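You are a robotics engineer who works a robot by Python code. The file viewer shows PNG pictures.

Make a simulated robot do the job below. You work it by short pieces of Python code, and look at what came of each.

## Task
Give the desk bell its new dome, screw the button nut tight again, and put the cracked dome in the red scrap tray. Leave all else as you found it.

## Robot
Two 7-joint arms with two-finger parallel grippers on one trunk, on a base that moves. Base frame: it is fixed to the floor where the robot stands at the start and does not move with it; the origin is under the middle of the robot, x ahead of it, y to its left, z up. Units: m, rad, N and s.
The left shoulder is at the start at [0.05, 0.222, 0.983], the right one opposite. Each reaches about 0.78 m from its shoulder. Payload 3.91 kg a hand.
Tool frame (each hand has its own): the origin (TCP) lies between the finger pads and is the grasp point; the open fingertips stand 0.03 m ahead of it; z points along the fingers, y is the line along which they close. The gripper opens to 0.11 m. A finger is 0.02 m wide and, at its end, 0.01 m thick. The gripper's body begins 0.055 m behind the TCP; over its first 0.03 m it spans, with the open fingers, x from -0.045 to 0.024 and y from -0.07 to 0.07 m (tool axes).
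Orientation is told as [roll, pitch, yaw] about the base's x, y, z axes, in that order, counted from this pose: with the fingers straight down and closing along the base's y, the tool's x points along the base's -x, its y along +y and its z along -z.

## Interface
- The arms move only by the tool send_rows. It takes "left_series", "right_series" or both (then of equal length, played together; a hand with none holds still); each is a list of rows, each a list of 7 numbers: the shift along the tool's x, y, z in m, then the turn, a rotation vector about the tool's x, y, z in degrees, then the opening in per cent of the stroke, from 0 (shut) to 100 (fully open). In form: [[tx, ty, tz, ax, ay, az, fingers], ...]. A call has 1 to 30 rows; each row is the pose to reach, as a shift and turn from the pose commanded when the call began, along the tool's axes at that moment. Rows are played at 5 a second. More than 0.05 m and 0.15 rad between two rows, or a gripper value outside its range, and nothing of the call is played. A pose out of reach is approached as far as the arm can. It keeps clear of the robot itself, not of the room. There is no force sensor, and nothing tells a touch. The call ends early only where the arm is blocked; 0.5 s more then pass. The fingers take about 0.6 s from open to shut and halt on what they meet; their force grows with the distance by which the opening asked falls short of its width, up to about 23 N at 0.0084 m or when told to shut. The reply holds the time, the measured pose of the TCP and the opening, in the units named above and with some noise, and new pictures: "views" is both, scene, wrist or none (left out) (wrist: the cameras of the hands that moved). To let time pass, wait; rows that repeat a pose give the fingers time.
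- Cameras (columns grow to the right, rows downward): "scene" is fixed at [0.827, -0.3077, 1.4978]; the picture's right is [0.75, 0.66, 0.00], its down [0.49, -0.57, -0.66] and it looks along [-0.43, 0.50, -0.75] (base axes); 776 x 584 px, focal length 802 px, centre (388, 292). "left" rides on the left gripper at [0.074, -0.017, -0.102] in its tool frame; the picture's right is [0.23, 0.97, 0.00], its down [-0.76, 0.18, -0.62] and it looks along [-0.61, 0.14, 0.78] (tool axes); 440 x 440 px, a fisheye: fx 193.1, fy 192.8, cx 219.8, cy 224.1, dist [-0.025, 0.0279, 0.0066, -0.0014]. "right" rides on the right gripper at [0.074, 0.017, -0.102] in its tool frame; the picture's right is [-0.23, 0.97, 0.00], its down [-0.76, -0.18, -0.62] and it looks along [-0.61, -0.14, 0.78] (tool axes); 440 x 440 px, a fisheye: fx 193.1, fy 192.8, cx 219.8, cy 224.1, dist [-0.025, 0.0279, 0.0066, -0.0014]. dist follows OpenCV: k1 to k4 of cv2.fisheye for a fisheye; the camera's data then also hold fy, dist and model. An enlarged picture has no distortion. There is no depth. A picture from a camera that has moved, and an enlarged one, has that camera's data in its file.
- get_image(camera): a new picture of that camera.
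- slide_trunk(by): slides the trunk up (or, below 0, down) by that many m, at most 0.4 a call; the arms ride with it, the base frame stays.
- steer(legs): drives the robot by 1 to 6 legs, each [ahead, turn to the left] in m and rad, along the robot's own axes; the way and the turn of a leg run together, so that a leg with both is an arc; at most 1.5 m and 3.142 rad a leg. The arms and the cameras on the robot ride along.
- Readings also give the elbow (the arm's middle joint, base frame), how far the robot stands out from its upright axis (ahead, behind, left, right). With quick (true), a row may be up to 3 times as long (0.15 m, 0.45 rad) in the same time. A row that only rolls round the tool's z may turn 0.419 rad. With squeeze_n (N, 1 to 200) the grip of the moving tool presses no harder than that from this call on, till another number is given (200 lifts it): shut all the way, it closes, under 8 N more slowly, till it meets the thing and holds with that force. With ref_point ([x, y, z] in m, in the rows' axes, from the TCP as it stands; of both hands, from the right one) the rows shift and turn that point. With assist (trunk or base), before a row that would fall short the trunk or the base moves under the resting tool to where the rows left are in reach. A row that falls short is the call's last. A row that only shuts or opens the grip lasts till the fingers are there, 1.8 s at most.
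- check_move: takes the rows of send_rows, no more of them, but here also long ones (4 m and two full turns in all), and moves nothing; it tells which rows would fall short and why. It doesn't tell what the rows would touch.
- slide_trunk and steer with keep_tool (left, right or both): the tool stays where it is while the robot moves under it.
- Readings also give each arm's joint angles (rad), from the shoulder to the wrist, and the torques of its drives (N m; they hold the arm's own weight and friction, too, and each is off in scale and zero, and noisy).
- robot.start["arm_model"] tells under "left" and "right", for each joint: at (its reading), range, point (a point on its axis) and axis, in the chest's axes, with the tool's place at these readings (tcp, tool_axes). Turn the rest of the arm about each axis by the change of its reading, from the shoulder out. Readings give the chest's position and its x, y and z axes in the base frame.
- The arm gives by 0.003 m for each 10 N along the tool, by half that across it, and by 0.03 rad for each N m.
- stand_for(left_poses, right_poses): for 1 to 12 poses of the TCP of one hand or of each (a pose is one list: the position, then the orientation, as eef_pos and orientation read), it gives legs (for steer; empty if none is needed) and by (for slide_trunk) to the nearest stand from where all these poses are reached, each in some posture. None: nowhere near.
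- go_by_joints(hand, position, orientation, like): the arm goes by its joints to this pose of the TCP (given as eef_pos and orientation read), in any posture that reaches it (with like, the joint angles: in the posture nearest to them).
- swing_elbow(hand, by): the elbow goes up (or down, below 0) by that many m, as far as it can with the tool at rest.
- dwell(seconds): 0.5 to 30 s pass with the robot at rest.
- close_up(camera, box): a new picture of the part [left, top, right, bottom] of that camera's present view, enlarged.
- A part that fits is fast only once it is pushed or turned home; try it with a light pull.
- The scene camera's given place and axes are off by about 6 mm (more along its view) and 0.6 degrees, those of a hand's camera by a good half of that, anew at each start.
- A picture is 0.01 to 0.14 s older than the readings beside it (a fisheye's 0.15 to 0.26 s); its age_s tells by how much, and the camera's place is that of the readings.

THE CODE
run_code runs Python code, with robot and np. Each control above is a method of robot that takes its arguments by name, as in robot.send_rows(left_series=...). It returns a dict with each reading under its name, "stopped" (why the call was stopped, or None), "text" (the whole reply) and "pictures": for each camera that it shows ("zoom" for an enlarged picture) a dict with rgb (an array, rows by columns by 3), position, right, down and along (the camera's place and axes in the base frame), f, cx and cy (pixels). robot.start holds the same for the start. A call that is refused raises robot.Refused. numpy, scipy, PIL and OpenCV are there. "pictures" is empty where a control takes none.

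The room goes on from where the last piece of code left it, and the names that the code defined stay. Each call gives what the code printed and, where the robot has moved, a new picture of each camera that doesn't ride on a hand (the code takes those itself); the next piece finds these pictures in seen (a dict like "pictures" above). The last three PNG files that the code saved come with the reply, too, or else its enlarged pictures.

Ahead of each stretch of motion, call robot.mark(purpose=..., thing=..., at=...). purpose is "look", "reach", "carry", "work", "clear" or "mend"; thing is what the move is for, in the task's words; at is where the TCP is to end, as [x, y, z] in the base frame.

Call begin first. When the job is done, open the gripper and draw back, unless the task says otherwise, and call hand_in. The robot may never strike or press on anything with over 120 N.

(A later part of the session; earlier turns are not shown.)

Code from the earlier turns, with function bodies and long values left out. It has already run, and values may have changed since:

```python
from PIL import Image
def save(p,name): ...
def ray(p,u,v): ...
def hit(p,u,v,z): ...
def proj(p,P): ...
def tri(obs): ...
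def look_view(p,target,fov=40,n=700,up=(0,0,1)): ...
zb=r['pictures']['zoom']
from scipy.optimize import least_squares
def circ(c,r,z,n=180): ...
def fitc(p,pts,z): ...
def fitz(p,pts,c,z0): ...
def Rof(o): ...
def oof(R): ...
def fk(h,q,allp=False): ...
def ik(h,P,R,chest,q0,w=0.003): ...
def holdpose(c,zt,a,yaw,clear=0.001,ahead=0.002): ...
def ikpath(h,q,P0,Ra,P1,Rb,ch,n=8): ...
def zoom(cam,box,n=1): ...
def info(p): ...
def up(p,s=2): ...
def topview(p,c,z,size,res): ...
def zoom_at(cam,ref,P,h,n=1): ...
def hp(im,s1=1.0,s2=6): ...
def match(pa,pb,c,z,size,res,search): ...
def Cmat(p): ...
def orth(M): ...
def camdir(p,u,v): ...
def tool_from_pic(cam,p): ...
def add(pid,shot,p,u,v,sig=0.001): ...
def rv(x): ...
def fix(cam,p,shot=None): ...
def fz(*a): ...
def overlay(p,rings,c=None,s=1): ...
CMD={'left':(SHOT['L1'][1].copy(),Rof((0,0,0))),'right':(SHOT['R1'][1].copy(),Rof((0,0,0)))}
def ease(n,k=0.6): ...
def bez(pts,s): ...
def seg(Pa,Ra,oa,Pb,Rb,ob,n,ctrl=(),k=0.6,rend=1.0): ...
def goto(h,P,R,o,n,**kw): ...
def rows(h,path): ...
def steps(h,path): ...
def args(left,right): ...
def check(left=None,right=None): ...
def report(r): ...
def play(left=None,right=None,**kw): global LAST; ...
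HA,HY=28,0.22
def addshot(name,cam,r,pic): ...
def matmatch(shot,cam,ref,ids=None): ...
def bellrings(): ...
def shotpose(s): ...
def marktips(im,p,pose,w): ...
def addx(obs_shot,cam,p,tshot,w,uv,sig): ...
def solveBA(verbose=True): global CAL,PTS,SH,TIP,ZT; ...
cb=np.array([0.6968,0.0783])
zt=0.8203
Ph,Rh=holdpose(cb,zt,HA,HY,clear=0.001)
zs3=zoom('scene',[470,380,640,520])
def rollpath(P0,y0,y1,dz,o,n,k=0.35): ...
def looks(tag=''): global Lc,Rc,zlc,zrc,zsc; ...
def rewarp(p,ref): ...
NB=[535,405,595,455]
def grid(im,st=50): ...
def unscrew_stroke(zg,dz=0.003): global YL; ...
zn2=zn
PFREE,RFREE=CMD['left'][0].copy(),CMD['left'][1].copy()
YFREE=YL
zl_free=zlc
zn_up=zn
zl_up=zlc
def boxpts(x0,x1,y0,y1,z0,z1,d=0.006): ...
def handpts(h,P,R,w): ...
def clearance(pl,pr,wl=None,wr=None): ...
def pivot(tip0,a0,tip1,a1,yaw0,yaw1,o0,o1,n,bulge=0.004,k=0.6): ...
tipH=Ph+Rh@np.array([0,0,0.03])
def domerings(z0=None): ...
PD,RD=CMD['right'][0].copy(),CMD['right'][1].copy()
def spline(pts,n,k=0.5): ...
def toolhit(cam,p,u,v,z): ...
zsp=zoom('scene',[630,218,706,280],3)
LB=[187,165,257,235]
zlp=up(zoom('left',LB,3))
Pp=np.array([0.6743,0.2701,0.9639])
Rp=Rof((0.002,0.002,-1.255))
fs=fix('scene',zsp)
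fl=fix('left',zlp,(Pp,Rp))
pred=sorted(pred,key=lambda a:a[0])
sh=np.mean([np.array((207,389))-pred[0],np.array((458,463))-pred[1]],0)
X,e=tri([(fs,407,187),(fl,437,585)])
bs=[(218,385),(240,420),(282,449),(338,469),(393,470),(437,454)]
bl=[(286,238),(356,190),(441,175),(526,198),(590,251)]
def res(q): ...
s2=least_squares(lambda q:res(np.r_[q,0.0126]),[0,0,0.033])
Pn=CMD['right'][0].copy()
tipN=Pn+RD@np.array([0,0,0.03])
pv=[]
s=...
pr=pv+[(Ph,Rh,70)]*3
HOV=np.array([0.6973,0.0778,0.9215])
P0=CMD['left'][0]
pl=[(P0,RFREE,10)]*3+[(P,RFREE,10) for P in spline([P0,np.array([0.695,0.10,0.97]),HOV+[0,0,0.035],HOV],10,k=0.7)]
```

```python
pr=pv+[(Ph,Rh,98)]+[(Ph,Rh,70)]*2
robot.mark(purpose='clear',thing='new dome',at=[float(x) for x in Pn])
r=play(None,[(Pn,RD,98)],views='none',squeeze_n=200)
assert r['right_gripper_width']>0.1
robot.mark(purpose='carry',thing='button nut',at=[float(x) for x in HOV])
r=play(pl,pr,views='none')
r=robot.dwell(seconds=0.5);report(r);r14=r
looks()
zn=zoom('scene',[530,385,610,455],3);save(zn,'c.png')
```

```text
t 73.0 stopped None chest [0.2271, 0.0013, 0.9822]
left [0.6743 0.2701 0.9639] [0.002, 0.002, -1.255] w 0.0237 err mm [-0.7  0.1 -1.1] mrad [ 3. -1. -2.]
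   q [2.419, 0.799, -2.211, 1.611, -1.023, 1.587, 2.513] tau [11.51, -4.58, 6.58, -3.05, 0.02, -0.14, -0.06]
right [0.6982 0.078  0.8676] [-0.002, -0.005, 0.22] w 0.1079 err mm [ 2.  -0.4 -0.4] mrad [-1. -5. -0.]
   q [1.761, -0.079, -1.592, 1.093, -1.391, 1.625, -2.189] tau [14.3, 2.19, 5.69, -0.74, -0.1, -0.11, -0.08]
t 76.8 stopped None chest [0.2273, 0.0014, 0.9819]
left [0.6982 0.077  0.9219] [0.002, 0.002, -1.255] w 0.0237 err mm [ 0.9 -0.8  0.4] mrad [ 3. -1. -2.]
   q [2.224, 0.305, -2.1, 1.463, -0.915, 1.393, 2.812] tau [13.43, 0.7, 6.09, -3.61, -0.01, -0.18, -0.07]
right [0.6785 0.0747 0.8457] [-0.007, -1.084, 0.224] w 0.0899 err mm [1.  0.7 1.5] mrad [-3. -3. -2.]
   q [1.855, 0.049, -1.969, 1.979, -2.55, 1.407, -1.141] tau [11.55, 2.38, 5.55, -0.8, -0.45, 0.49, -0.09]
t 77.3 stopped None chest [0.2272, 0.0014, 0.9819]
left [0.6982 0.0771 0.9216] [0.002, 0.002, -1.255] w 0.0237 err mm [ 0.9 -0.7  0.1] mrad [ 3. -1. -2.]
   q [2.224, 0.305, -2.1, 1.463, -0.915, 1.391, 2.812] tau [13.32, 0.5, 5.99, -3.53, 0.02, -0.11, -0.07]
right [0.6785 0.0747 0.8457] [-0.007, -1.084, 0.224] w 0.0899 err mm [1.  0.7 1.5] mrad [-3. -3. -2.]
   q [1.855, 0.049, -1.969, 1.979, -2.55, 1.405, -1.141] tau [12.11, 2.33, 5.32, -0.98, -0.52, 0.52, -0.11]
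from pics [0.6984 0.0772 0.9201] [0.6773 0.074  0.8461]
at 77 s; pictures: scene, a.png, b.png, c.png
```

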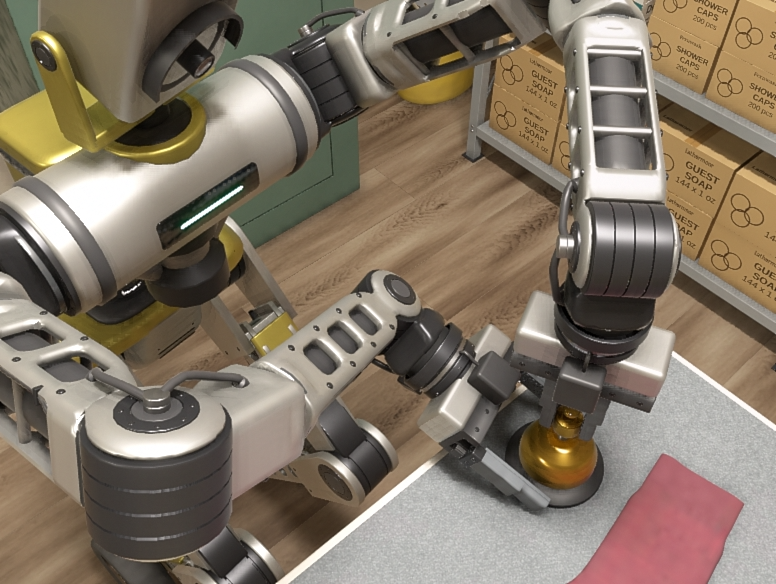

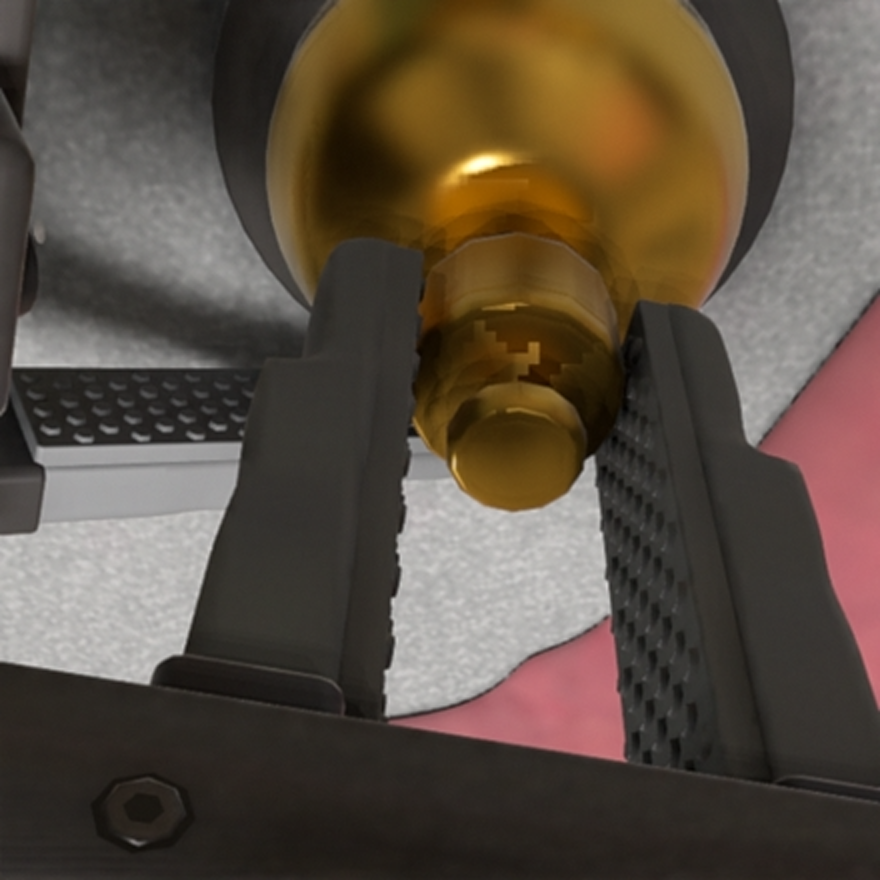

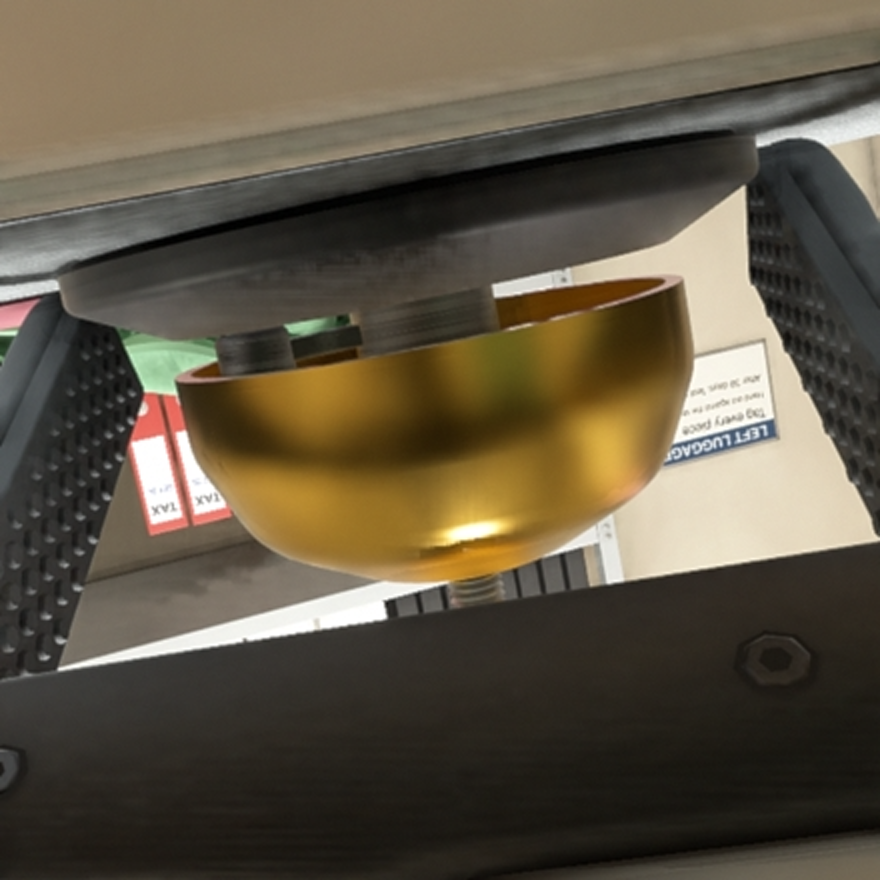

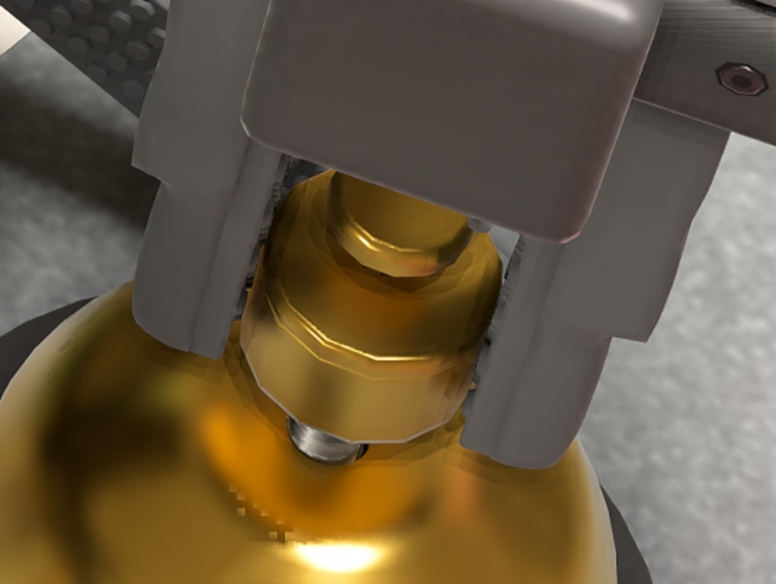

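```python
f_=fix('scene',zn)
nb=[(241,335),(255,382),(297,422),(352,442),(412,440),(458,414)]
def fitfixed(p,pts,z,r):
    P=np.array([hit(p,u,v,z)[:2] for u,v in pts]);s=least_squares(lambda q:np.linalg.norm(P-q,axis=1)-r,cb);return s.x,round(float(np.abs(s.fun).max()),5)
for z in(0.887,0.888,0.889): print('nut',z,fitfixed(f_,nb,z,0.0127))
zb2=zoom('scene',[505,400,605,510],2);fb2=fix('scene',zb2);fb1=fix('scene',zb)
Image.fromarray(np.hstack([grid(zb['rgb'])[:,300:776],grid(zb2['rgb'])[:,300:776]])).save('a.png')
zlb=up(zoom('left',[160,110,280,230],2))
for dxy in [(0,0)]:
    fl=fix('left',zlb,(np.array([0.6980,0.0772,0.9208]),Rof((0.002,0.002,-1.255))))
    Image.fromarray(overlay(fl,[(0.046,zt+0.001),(0.046,zt+0.0055),(0.035,zt+0.0165)],c=np.array([0.697,0.0778]))).save('b.png')
print(hit(f_,326,464,zt+0.05),hit(fix('scene',zn_up),328,461,zt+0.05))
```

```text
nut 0.887 (array([0.6974, 0.0785]), 0.00024)
nut 0.888 (array([0.6976, 0.0779]), 0.00025)
nut 0.889 (array([0.6978, 0.0773]), 0.00026)
[0.6997 0.0735 0.8703] [0.6997 0.0739 0.8703]
at 77 s; pictures: a.png, b.png
```

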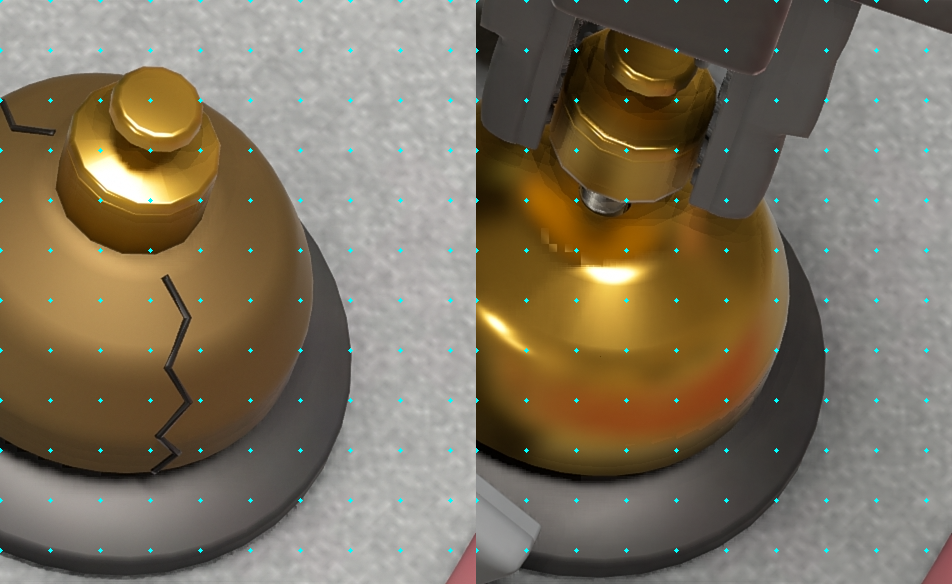

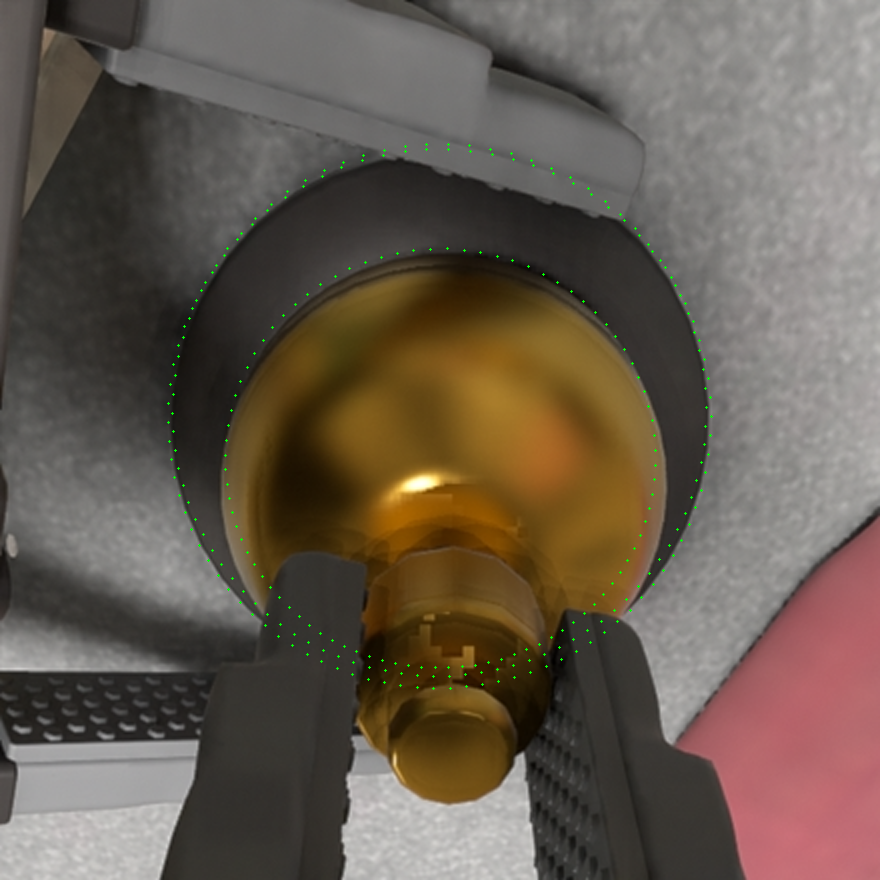

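```python
AX=np.array([0.6968,0.0778])
P0=CMD['left'][0].copy();tgt=np.array([*AX,0.9052])
pl=[(np.r_[AX,P0[2]+(tgt[2]-P0[2])*s],RFREE,10) for s in (0.22,0.48,0.72,0.9,1.0)]
robot.mark(purpose='carry',thing='button nut',at=[float(x) for x in tgt])
r=play(pl,None,views='none')
looks()
zn=zoom('scene',NB,3)
Image.fromarray(np.hstack([grid(rewarp(zs3,zn))[:,150:650],grid(zn2['rgb'])[:,150:650],grid(zn['rgb'])[:,150:650]])).save('c.png')
```

```text
t 78.3 stopped None chest [0.227, 0.0014, 0.982]
left [0.6977 0.0779 0.9067] [0.002, 0.0, -1.255] w 0.0237 err mm [0.9 0.1 1.5] mrad [ 1. -2. -2.]
   q [2.206, 0.309, -2.11, 1.484, -0.932, 1.36, 2.822] tau [10.89, -0.55, 4.56, -3.08, -0.21, -0.17, -0.06]
right [0.6784 0.0748 0.8457] [-0.007, -1.084, 0.224] w 0.0899 err mm [0.9 0.8 1.5] mrad [-3. -3. -2.]
   q [1.855, 0.049, -1.969, 1.979, -2.55, 1.405, -1.141] tau [11.5, 2.38, 5.45, -0.54, -0.54, 0.5, -0.01]
from pics [0.6983 0.0776 0.9066] [0.6772 0.0741 0.8461]
at 78 s; pictures: scene, a.png, b.png, c.png
```

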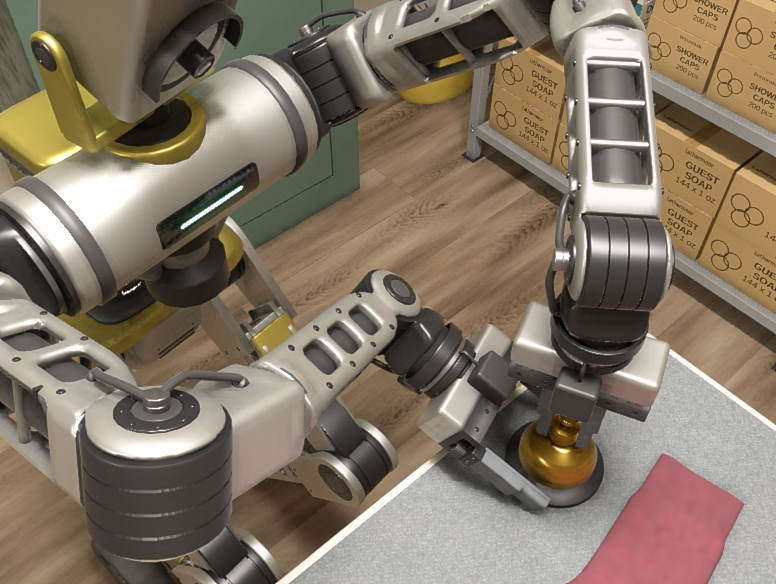

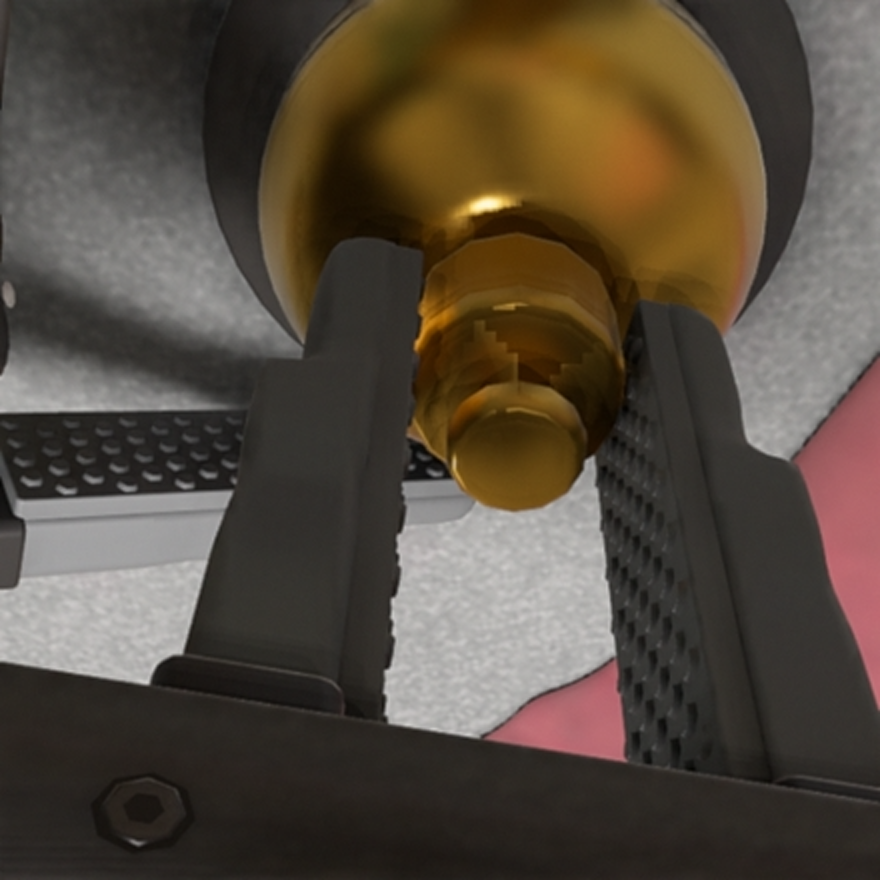

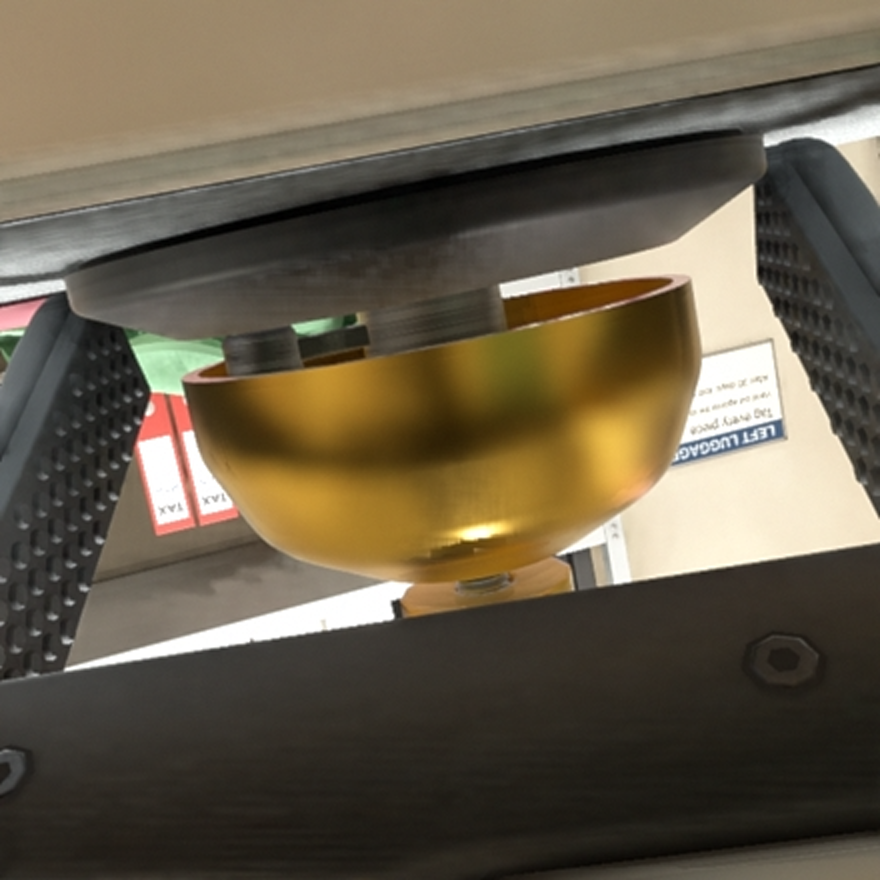

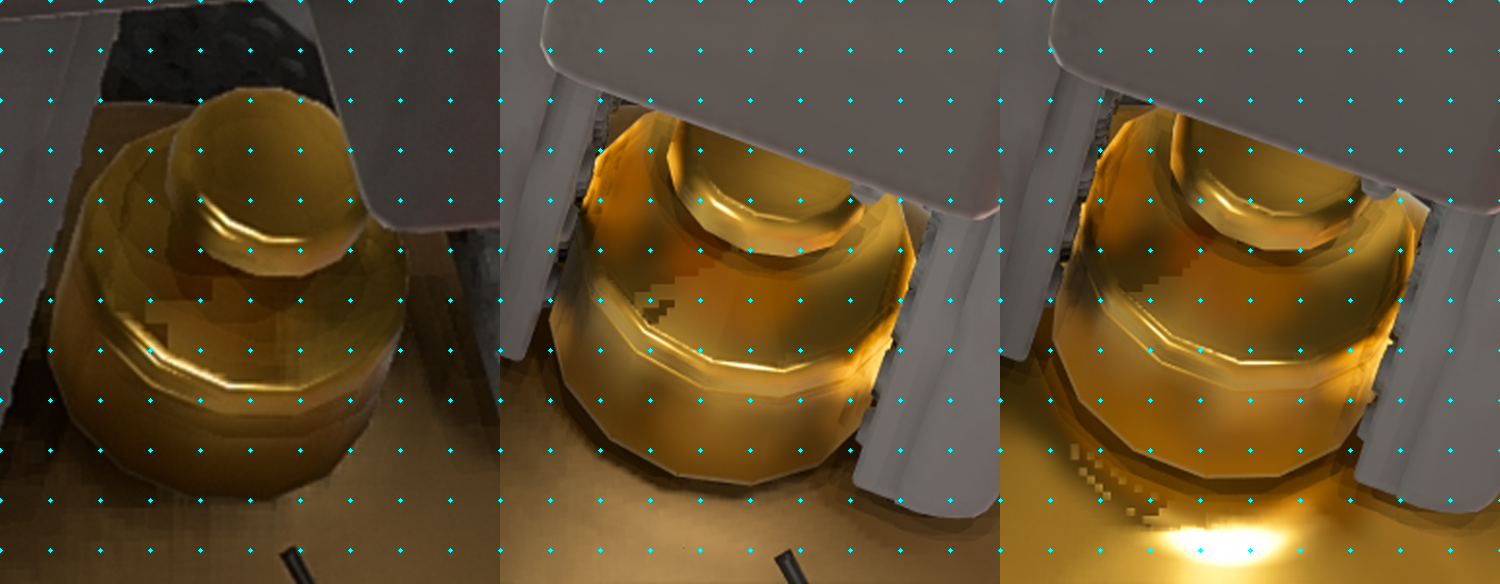

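```python
YL=YFREE
robot.mark(purpose='work',thing='button nut',at=[float(x) for x in CMD['left'][0]+[0,0,-0.0009]])
pl=rollpath(CMD['left'][0],YL,YL-5.7,-0.0009,10,18,k=0.5);YL-=5.7
print(steps('left',pl))
r=play(pl,None,views='none')
def cmp():
    global zn,znp
    looks();znp=zn;zn=zoom('scene',NB,3)
    Image.fromarray(np.hstack([grid(rewarp(zs3,zn))[:,150:650],grid(znp['rgb'])[:,150:650],grid(zn['rgb'])[:,150:650]])).save('c.png')
cmp()
```

```text
(np.float64(6.234567901242105e-05), 0.39485596707818976)
t 82.3 stopped None chest [0.2277, -0.0005, 0.9839]
left [0.6972 0.0773 0.9053] [0.002, -0.005, -0.664] w 0.0237 err mm [ 0.4 -0.5  1. ] mrad [-2. -5.  6.]
   q [1.806, 0.41, -1.534, 1.492, -1.367, 1.71, -2.707] tau [11.71, -0.45, 5.98, -0.45, 0.49, 0.42, -0.09]
right [0.6782 0.0747 0.8457] [-0.007, -1.084, 0.224] w 0.0899 err mm [0.7 0.7 1.5] mrad [-3. -3. -2.]
   q [1.852, 0.047, -1.972, 1.979, -2.553, 1.407, -1.14] tau [11.53, 2.38, 5.12, -0.49, -0.47, 0.52, -0.06]
from pics [0.6964 0.0764 0.9055] [0.677  0.0741 0.8461]
at 82 s; pictures: scene, a.png, b.png, c.png
```

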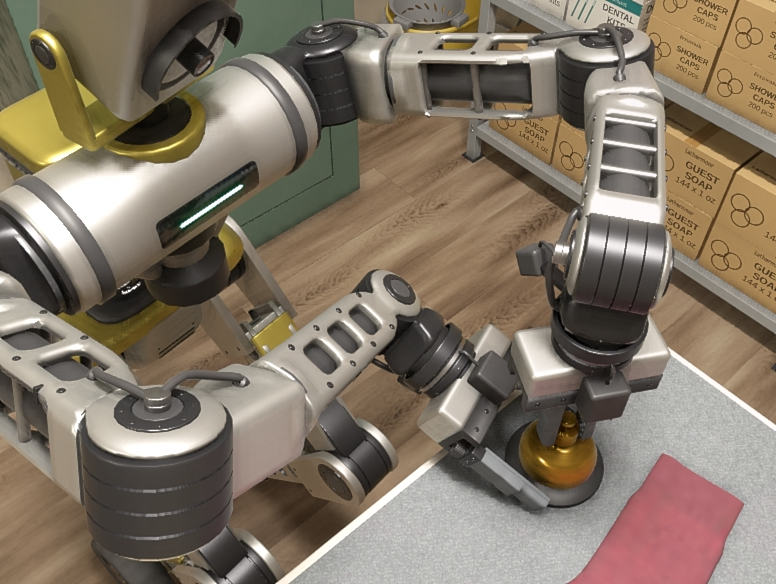

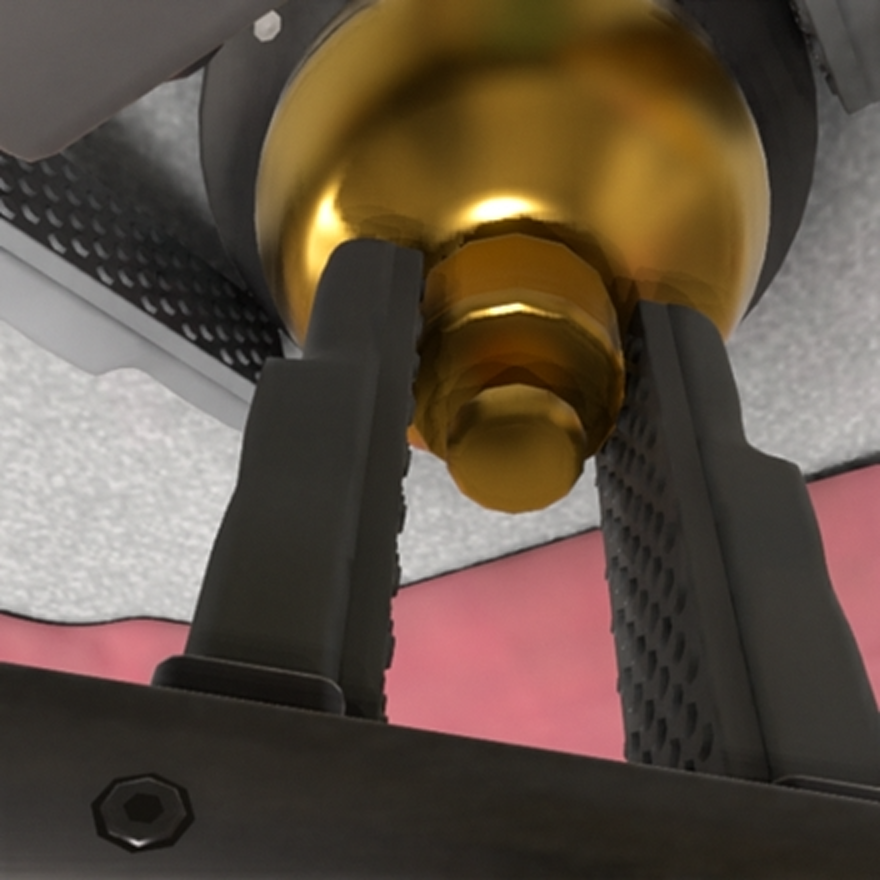

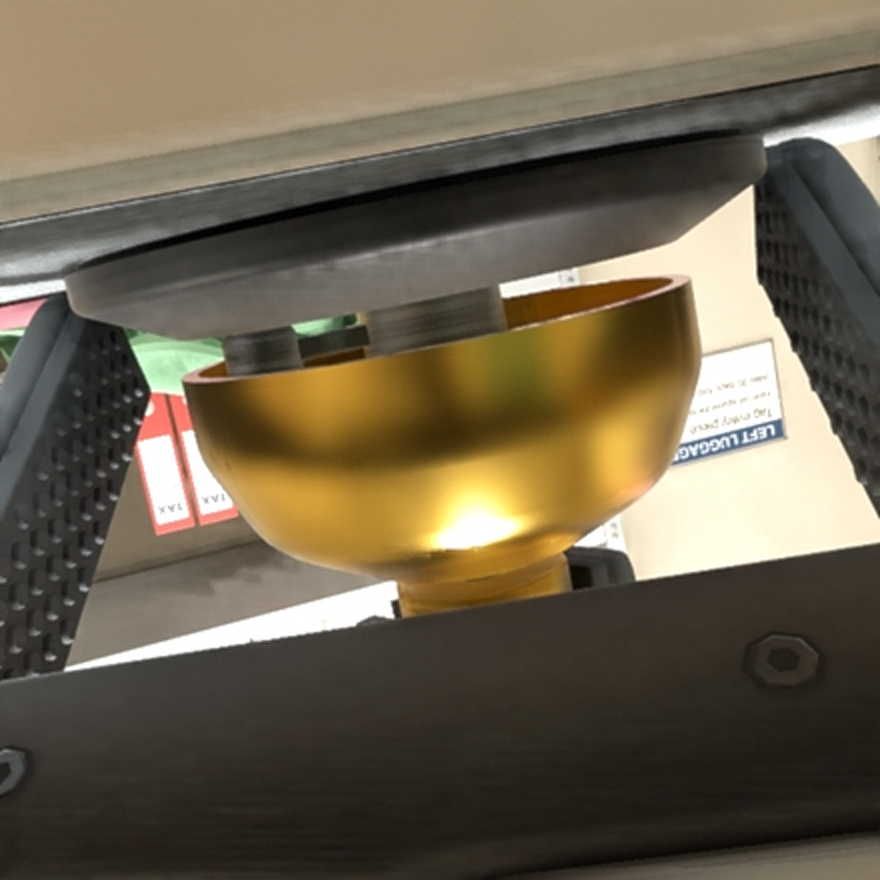

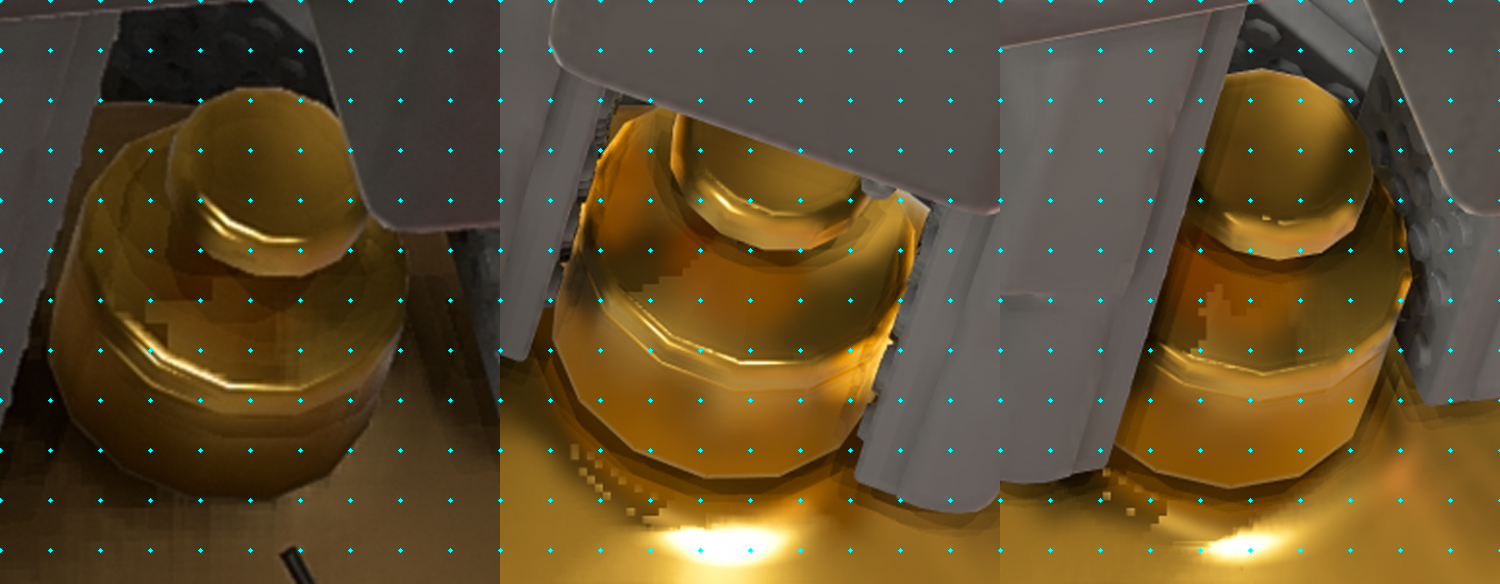

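```python
def screw_stroke(zg,turn=5.7,dz=-0.0009,n=18,Y0=5.03):
    global YL
    Pc,Rc_=CMD['left'];Pg=np.array([*AX,zg])
    robot.mark(purpose='work',thing='button nut',at=[float(x) for x in Pg+[0,0,dz]])
    nb=max(3,int(np.ceil((Y0-YL)*1.16/0.41)))
    pl=[(Pc,Rc_,33)]+rollpath(Pc,YL,Y0,Pg[2]-Pc[2],33,nb,k=0.3)
    pl+=[(pl[-1][0],pl[-1][1],10)]
    r=play(pl,None,views='none');YL=Y0
    assert not r['stopped'] and 0.022<r['left_gripper_width']<0.026
    pl=rollpath(CMD['left'][0],YL,YL-turn,dz,10,n,k=0.45);YL-=turn
    return play(pl,None,views='none')
r=screw_stroke(0.9053)
cmp()
```

```text
t 87.0 stopped None chest [0.2277, -0.0006, 0.9841]
left [0.6962 0.0786 0.9036] [-0.001, -0.003, -1.249] w 0.0242 err mm [-0.6  0.8 -1.7] mrad [-3.  0.  4.]
   q [2.199, 0.314, -2.11, 1.489, -0.935, 1.354, 2.831] tau [13.21, 0.75, 5.87, -4.2, -0.27, -0.19, -0.13]
right [0.6782 0.0746 0.8457] [-0.007, -1.084, 0.224] w 0.0899 err mm [0.7 0.6 1.5] mrad [-3. -3. -2.]
   q [1.854, 0.049, -1.97, 1.979, -2.552, 1.407, -1.141] tau [11.64, 2.61, 5.67, -0.85, -0.43, 0.54, -0.06]
t 91.4 stopped None chest [0.2272, -0.0002, 0.9846]
left [0.6974 0.0773 0.9045] [-0.002, -0.002, -0.67] w 0.0242 err mm [ 0.6 -0.5  0.1] mrad [-3. -0. -0.]
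   q [1.785, 0.412, -1.515, 1.496, -1.382, 1.723, -2.709] tau [15.6, 0.13, 7.62, -1.35, -0.08, -0.09, 0.01]
right [0.6781 0.0745 0.8457] [-0.007, -1.084, 0.224] w 0.0899 err mm [0.6 0.5 1.5] mrad [-3. -3. -2.]
   q [1.852, 0.047, -1.972, 1.979, -2.553, 1.407, -1.14] tau [11.13, 2.86, 4.96, -0.93, -0.42, 0.46, -0.07]
from pics [0.6982 0.0783 0.9023] [0.6769 0.0739 0.8461]
at 91 s; pictures: scene, a.png, b.png, c.png
```

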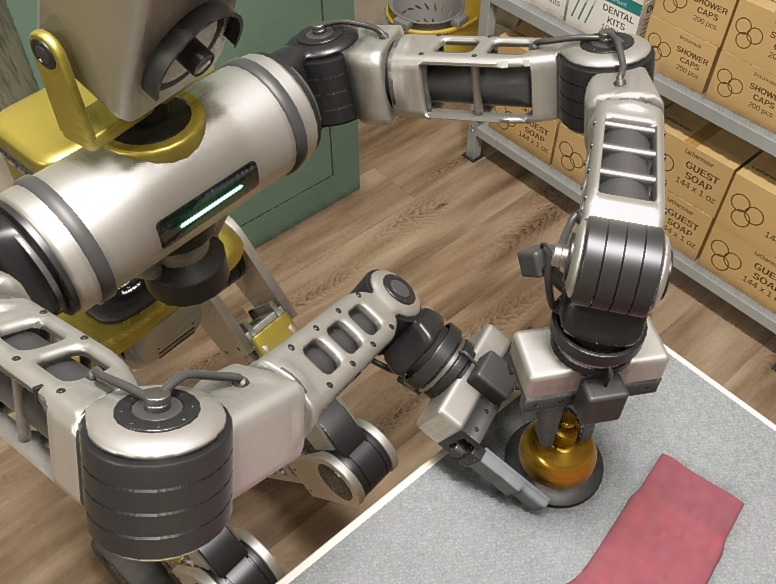

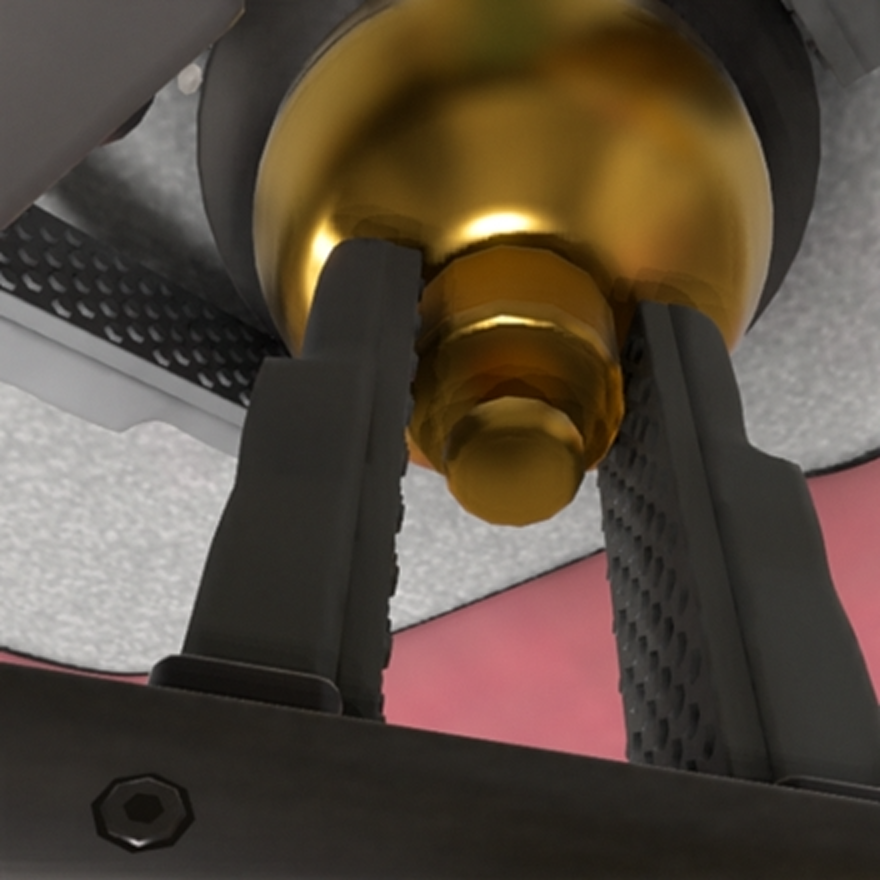

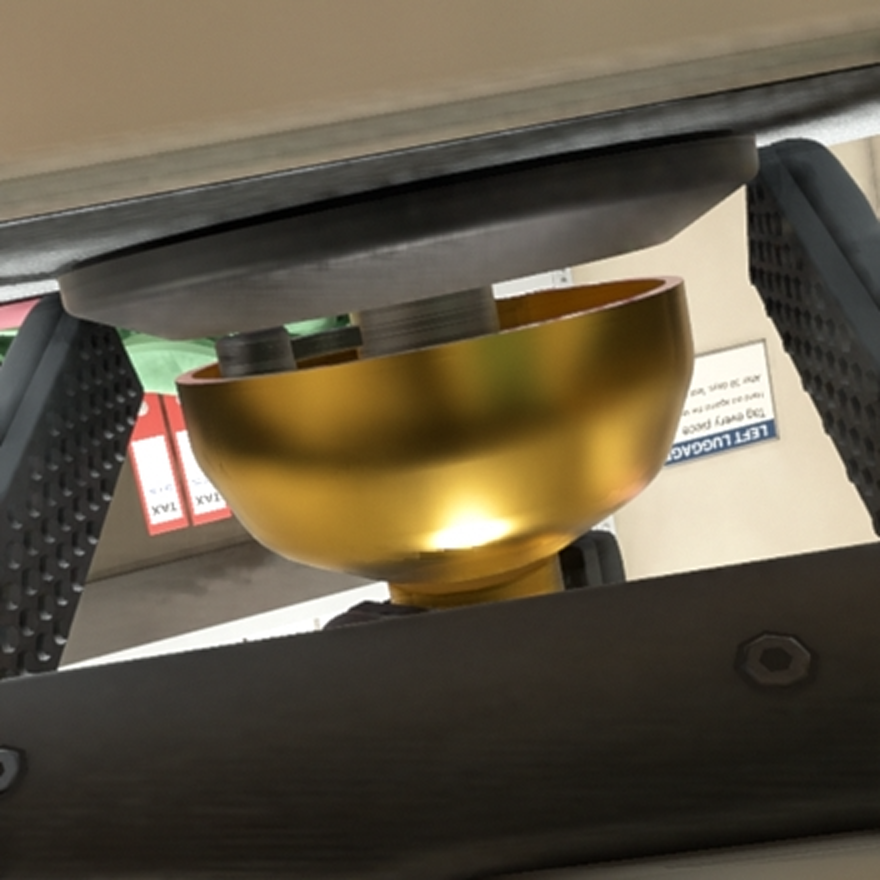

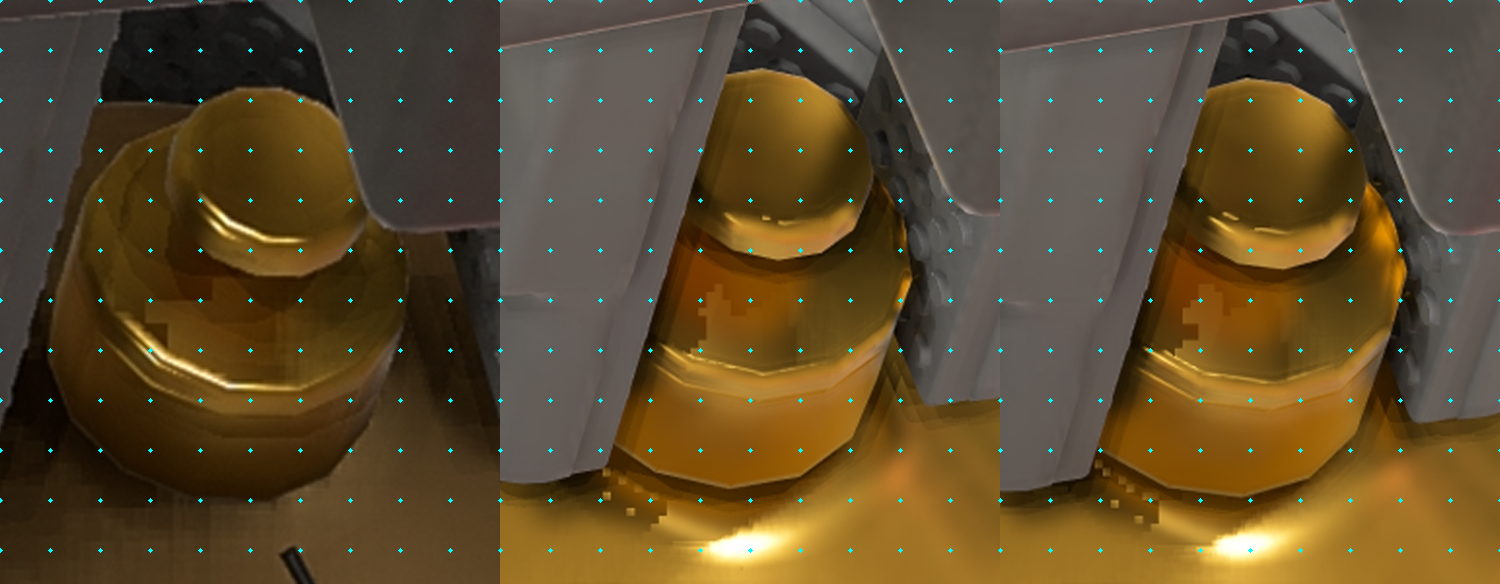

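```python
r=screw_stroke(0.9047)
cmp()
```

```text
t 96.2 stopped None chest [0.2272, -0.0002, 0.9841]
left [0.6965 0.0789 0.9057] [0.004, -0.002, -1.25] w 0.0239 err mm [-0.3  1.1  1. ] mrad [-1. -4.  3.]
   q [2.185, 0.323, -2.087, 1.494, -0.96, 1.365, 2.845] tau [12.79, -0.03, 5.97, -2.96, 0.3, 0.04, -0.11]
right [0.6781 0.0744 0.8457] [-0.004, -1.081, 0.223] w 0.0899 err mm [0.6 0.4 1.5] mrad [-2.  1. -1.]
   q [1.854, 0.047, -1.97, 1.979, -2.552, 1.407, -1.14] tau [11.64, 2.32, 5.38, -1.06, -0.37, 0.45, -0.1]
t 100.2 stopped None chest [0.2267, 0.0002, 0.9832]
left [0.6957 0.0772 0.9036] [-0.001, 0.0, -0.672] w 0.0239 err mm [-1.1 -0.6 -0.2] mrad [-1.  1. -2.]
   q [1.796, 0.41, -1.522, 1.492, -1.372, 1.723, -2.71] tau [14.8, -0.51, 7.91, -1.45, -0.09, -0.04, -0.08]
right [0.6768 0.0735 0.8457] [-0.004, -1.081, 0.223] w 0.0899 err mm [-0.7 -0.5  1.5] mrad [-2.  1. -1.]
   q [1.857, 0.049, -1.967, 1.981, -2.546, 1.408, -1.141] tau [11.77, 2.02, 5.89, -1.37, -0.81, 0.24, -0.08]
from pics [0.696  0.077  0.9035] [0.6768 0.0736 0.8456]
at 100 s; pictures: scene, a.png, b.png, c.png
```

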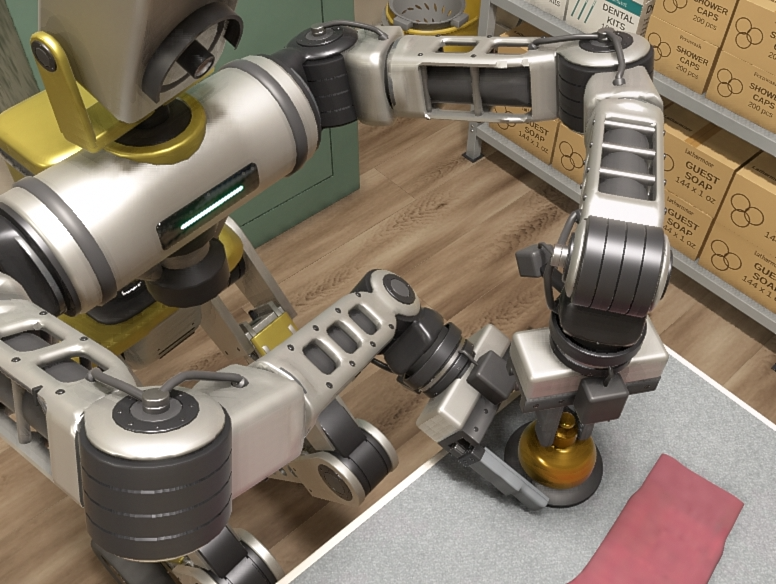

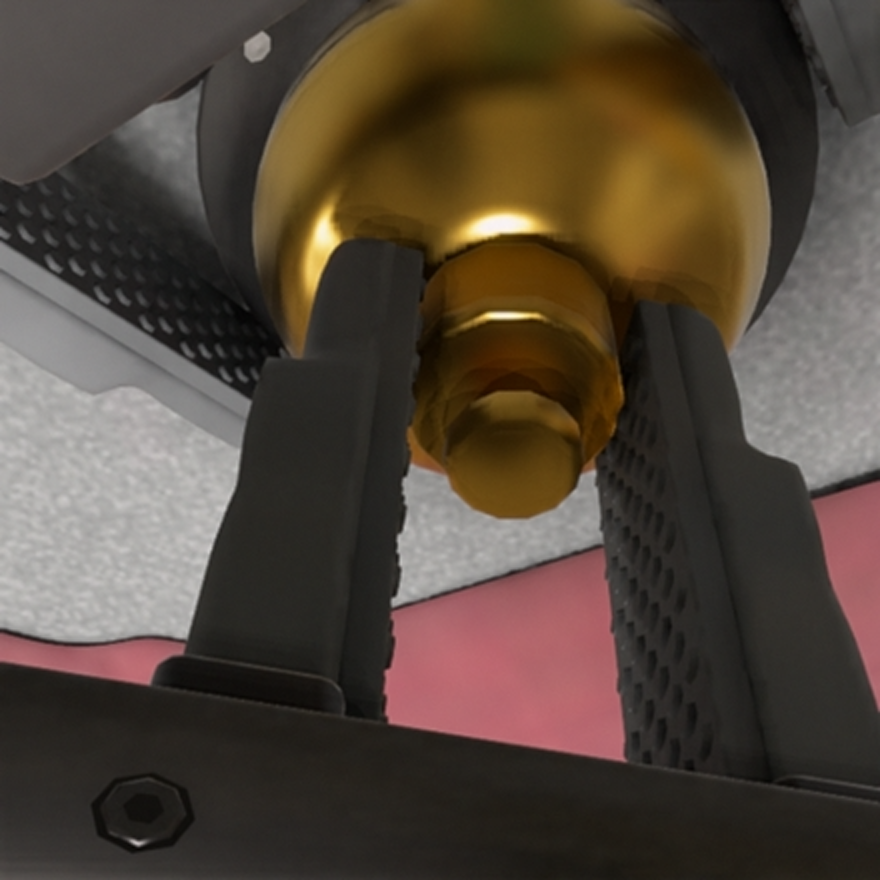

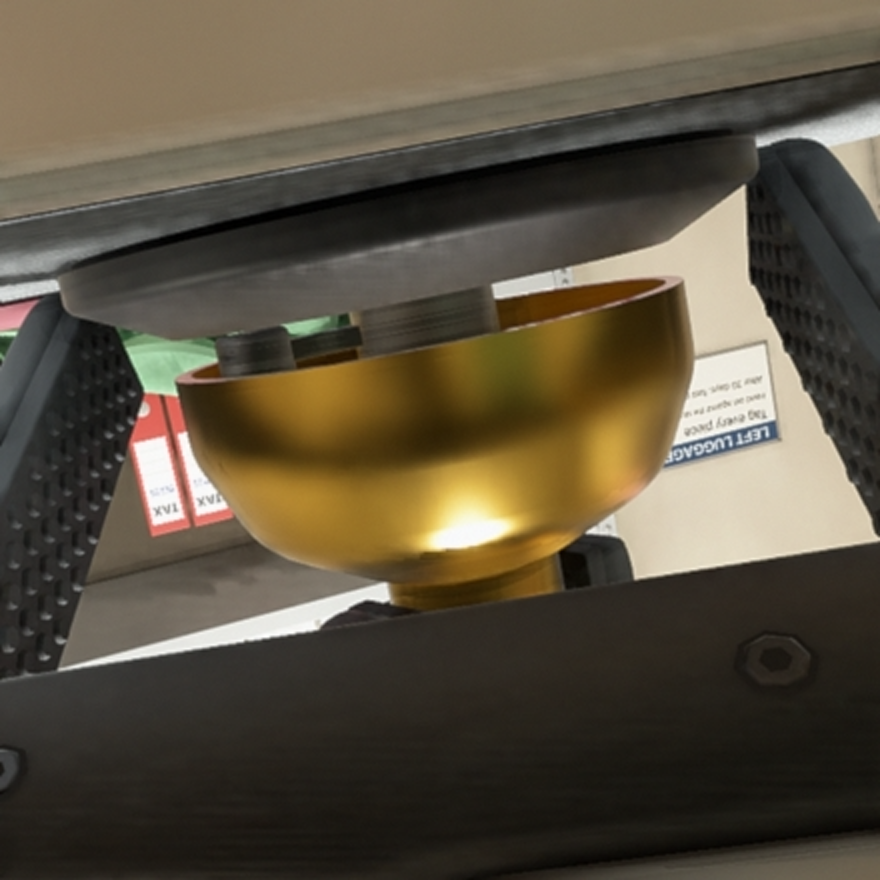

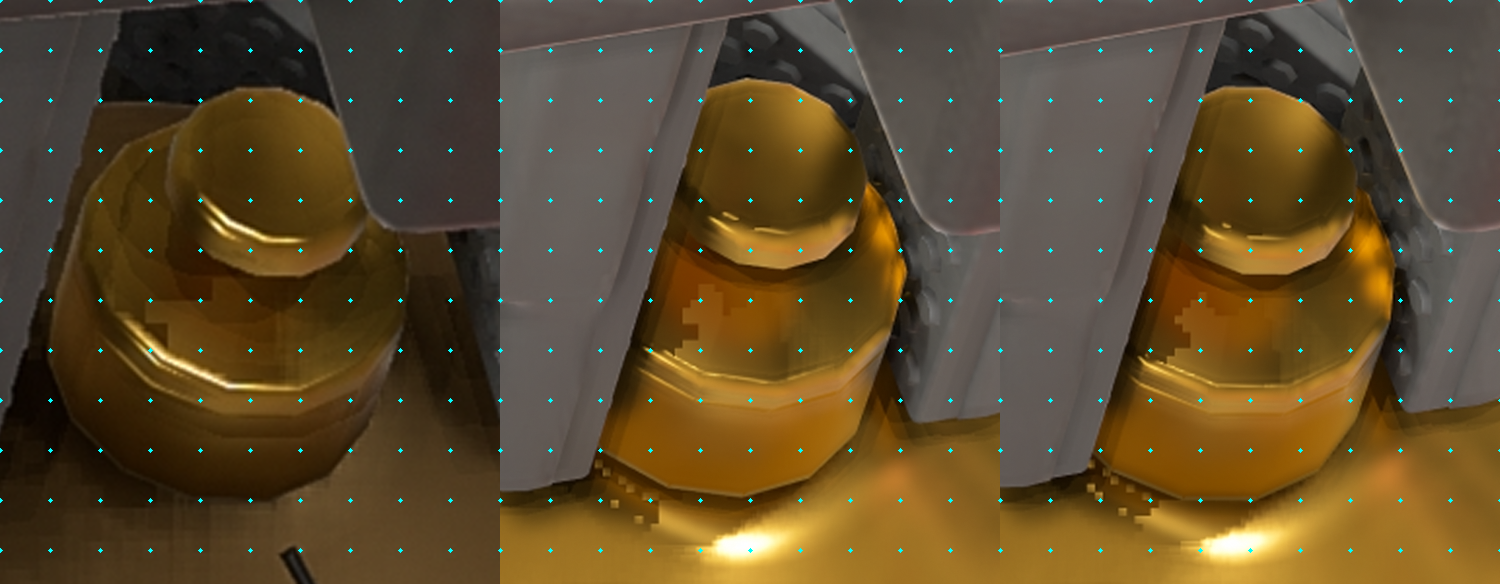

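```python
AX=np.array([0.6966,0.0777])
r=screw_stroke(0.9036,turn=1.9,dz=-0.0003,n=8,Y0=2.7)
r=robot.dwell(seconds=0.5);report(r)
cmp()
zt0=up(zoom('left',LB,2));Image.fromarray(grid((255*(zt0['rgb']/255.)**0.7).astype('uint8'))).save('a.png')
```

```text
t 103.9 stopped None chest [0.2279, 0.0, 0.9816]
left [0.6957 0.077  0.9036] [-0.005, 0.001, 2.704] w 0.0235 err mm [-1.1 -0.8  0. ] mrad [ 4. -3.  4.]
   q [1.977, 0.393, -1.782, 1.494, -1.199, 1.557, 0.62] tau [13.81, -0.73, 7.05, -1.69, 0.27, -0.34, -0.08]
right [0.6768 0.0736 0.8457] [-0.004, -1.081, 0.223] w 0.0899 err mm [-0.7 -0.4  1.5] mrad [-2.  1. -1.]
   q [1.855, 0.047, -1.969, 1.981, -2.548, 1.408, -1.14] tau [11.78, 2.15, 5.93, -1.24, -0.91, 0.21, -0.07]
t 105.9 stopped None chest [0.2264, 0.0003, 0.9832]
left [0.6959 0.0771 0.9032] [-0.002, -0.004, 0.805] w 0.0235 err mm [-0.9 -0.7 -0.1] mrad [ 1. -4.  5.]
   q [1.866, 0.41, -1.628, 1.499, -1.311, 1.649, -1.246] tau [12.36, -0.67, 6.92, -0.21, 0.45, -0.13, -0.2]
right [0.6768 0.0736 0.8457] [-0.004, -1.081, 0.223] w 0.0899 err mm [-0.7 -0.4  1.5] mrad [-2.  1. -1.]
   q [1.852, 0.047, -1.97, 1.981, -2.55, 1.408, -1.138] tau [12.0, 2.01, 5.89, -1.03, -0.79, 0.25, -0.05]
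t 106.4 stopped None chest [0.2264, 0.0003, 0.9832]
left [0.6959 0.0771 0.9032] [-0.004, -0.004, 0.802] w 0.0235 err mm [-0.9 -0.7 -0.1] mrad [ 0. -6.  2.]
   q [1.866, 0.41, -1.628, 1.499, -1.311, 1.649, -1.248] tau [12.81, -0.81, 6.5, -0.16, 0.52, -0.18, -0.12]
right [0.6767 0.0736 0.8457] [-0.006, -1.082, 0.221] w 0.0899 err mm [-0.8 -0.4  1.5] mrad [-3. -1. -4.]
   q [1.852, 0.047, -1.97, 1.979, -2.55, 1.408, -1.138] tau [11.74, 1.78, 5.91, -1.19, -0.77, 0.21, -0.08]
from pics [0.6967 0.077  0.9024] [0.6767 0.0736 0.8456]
at 106 s; pictures: scene, b.png, c.png, a.png
```

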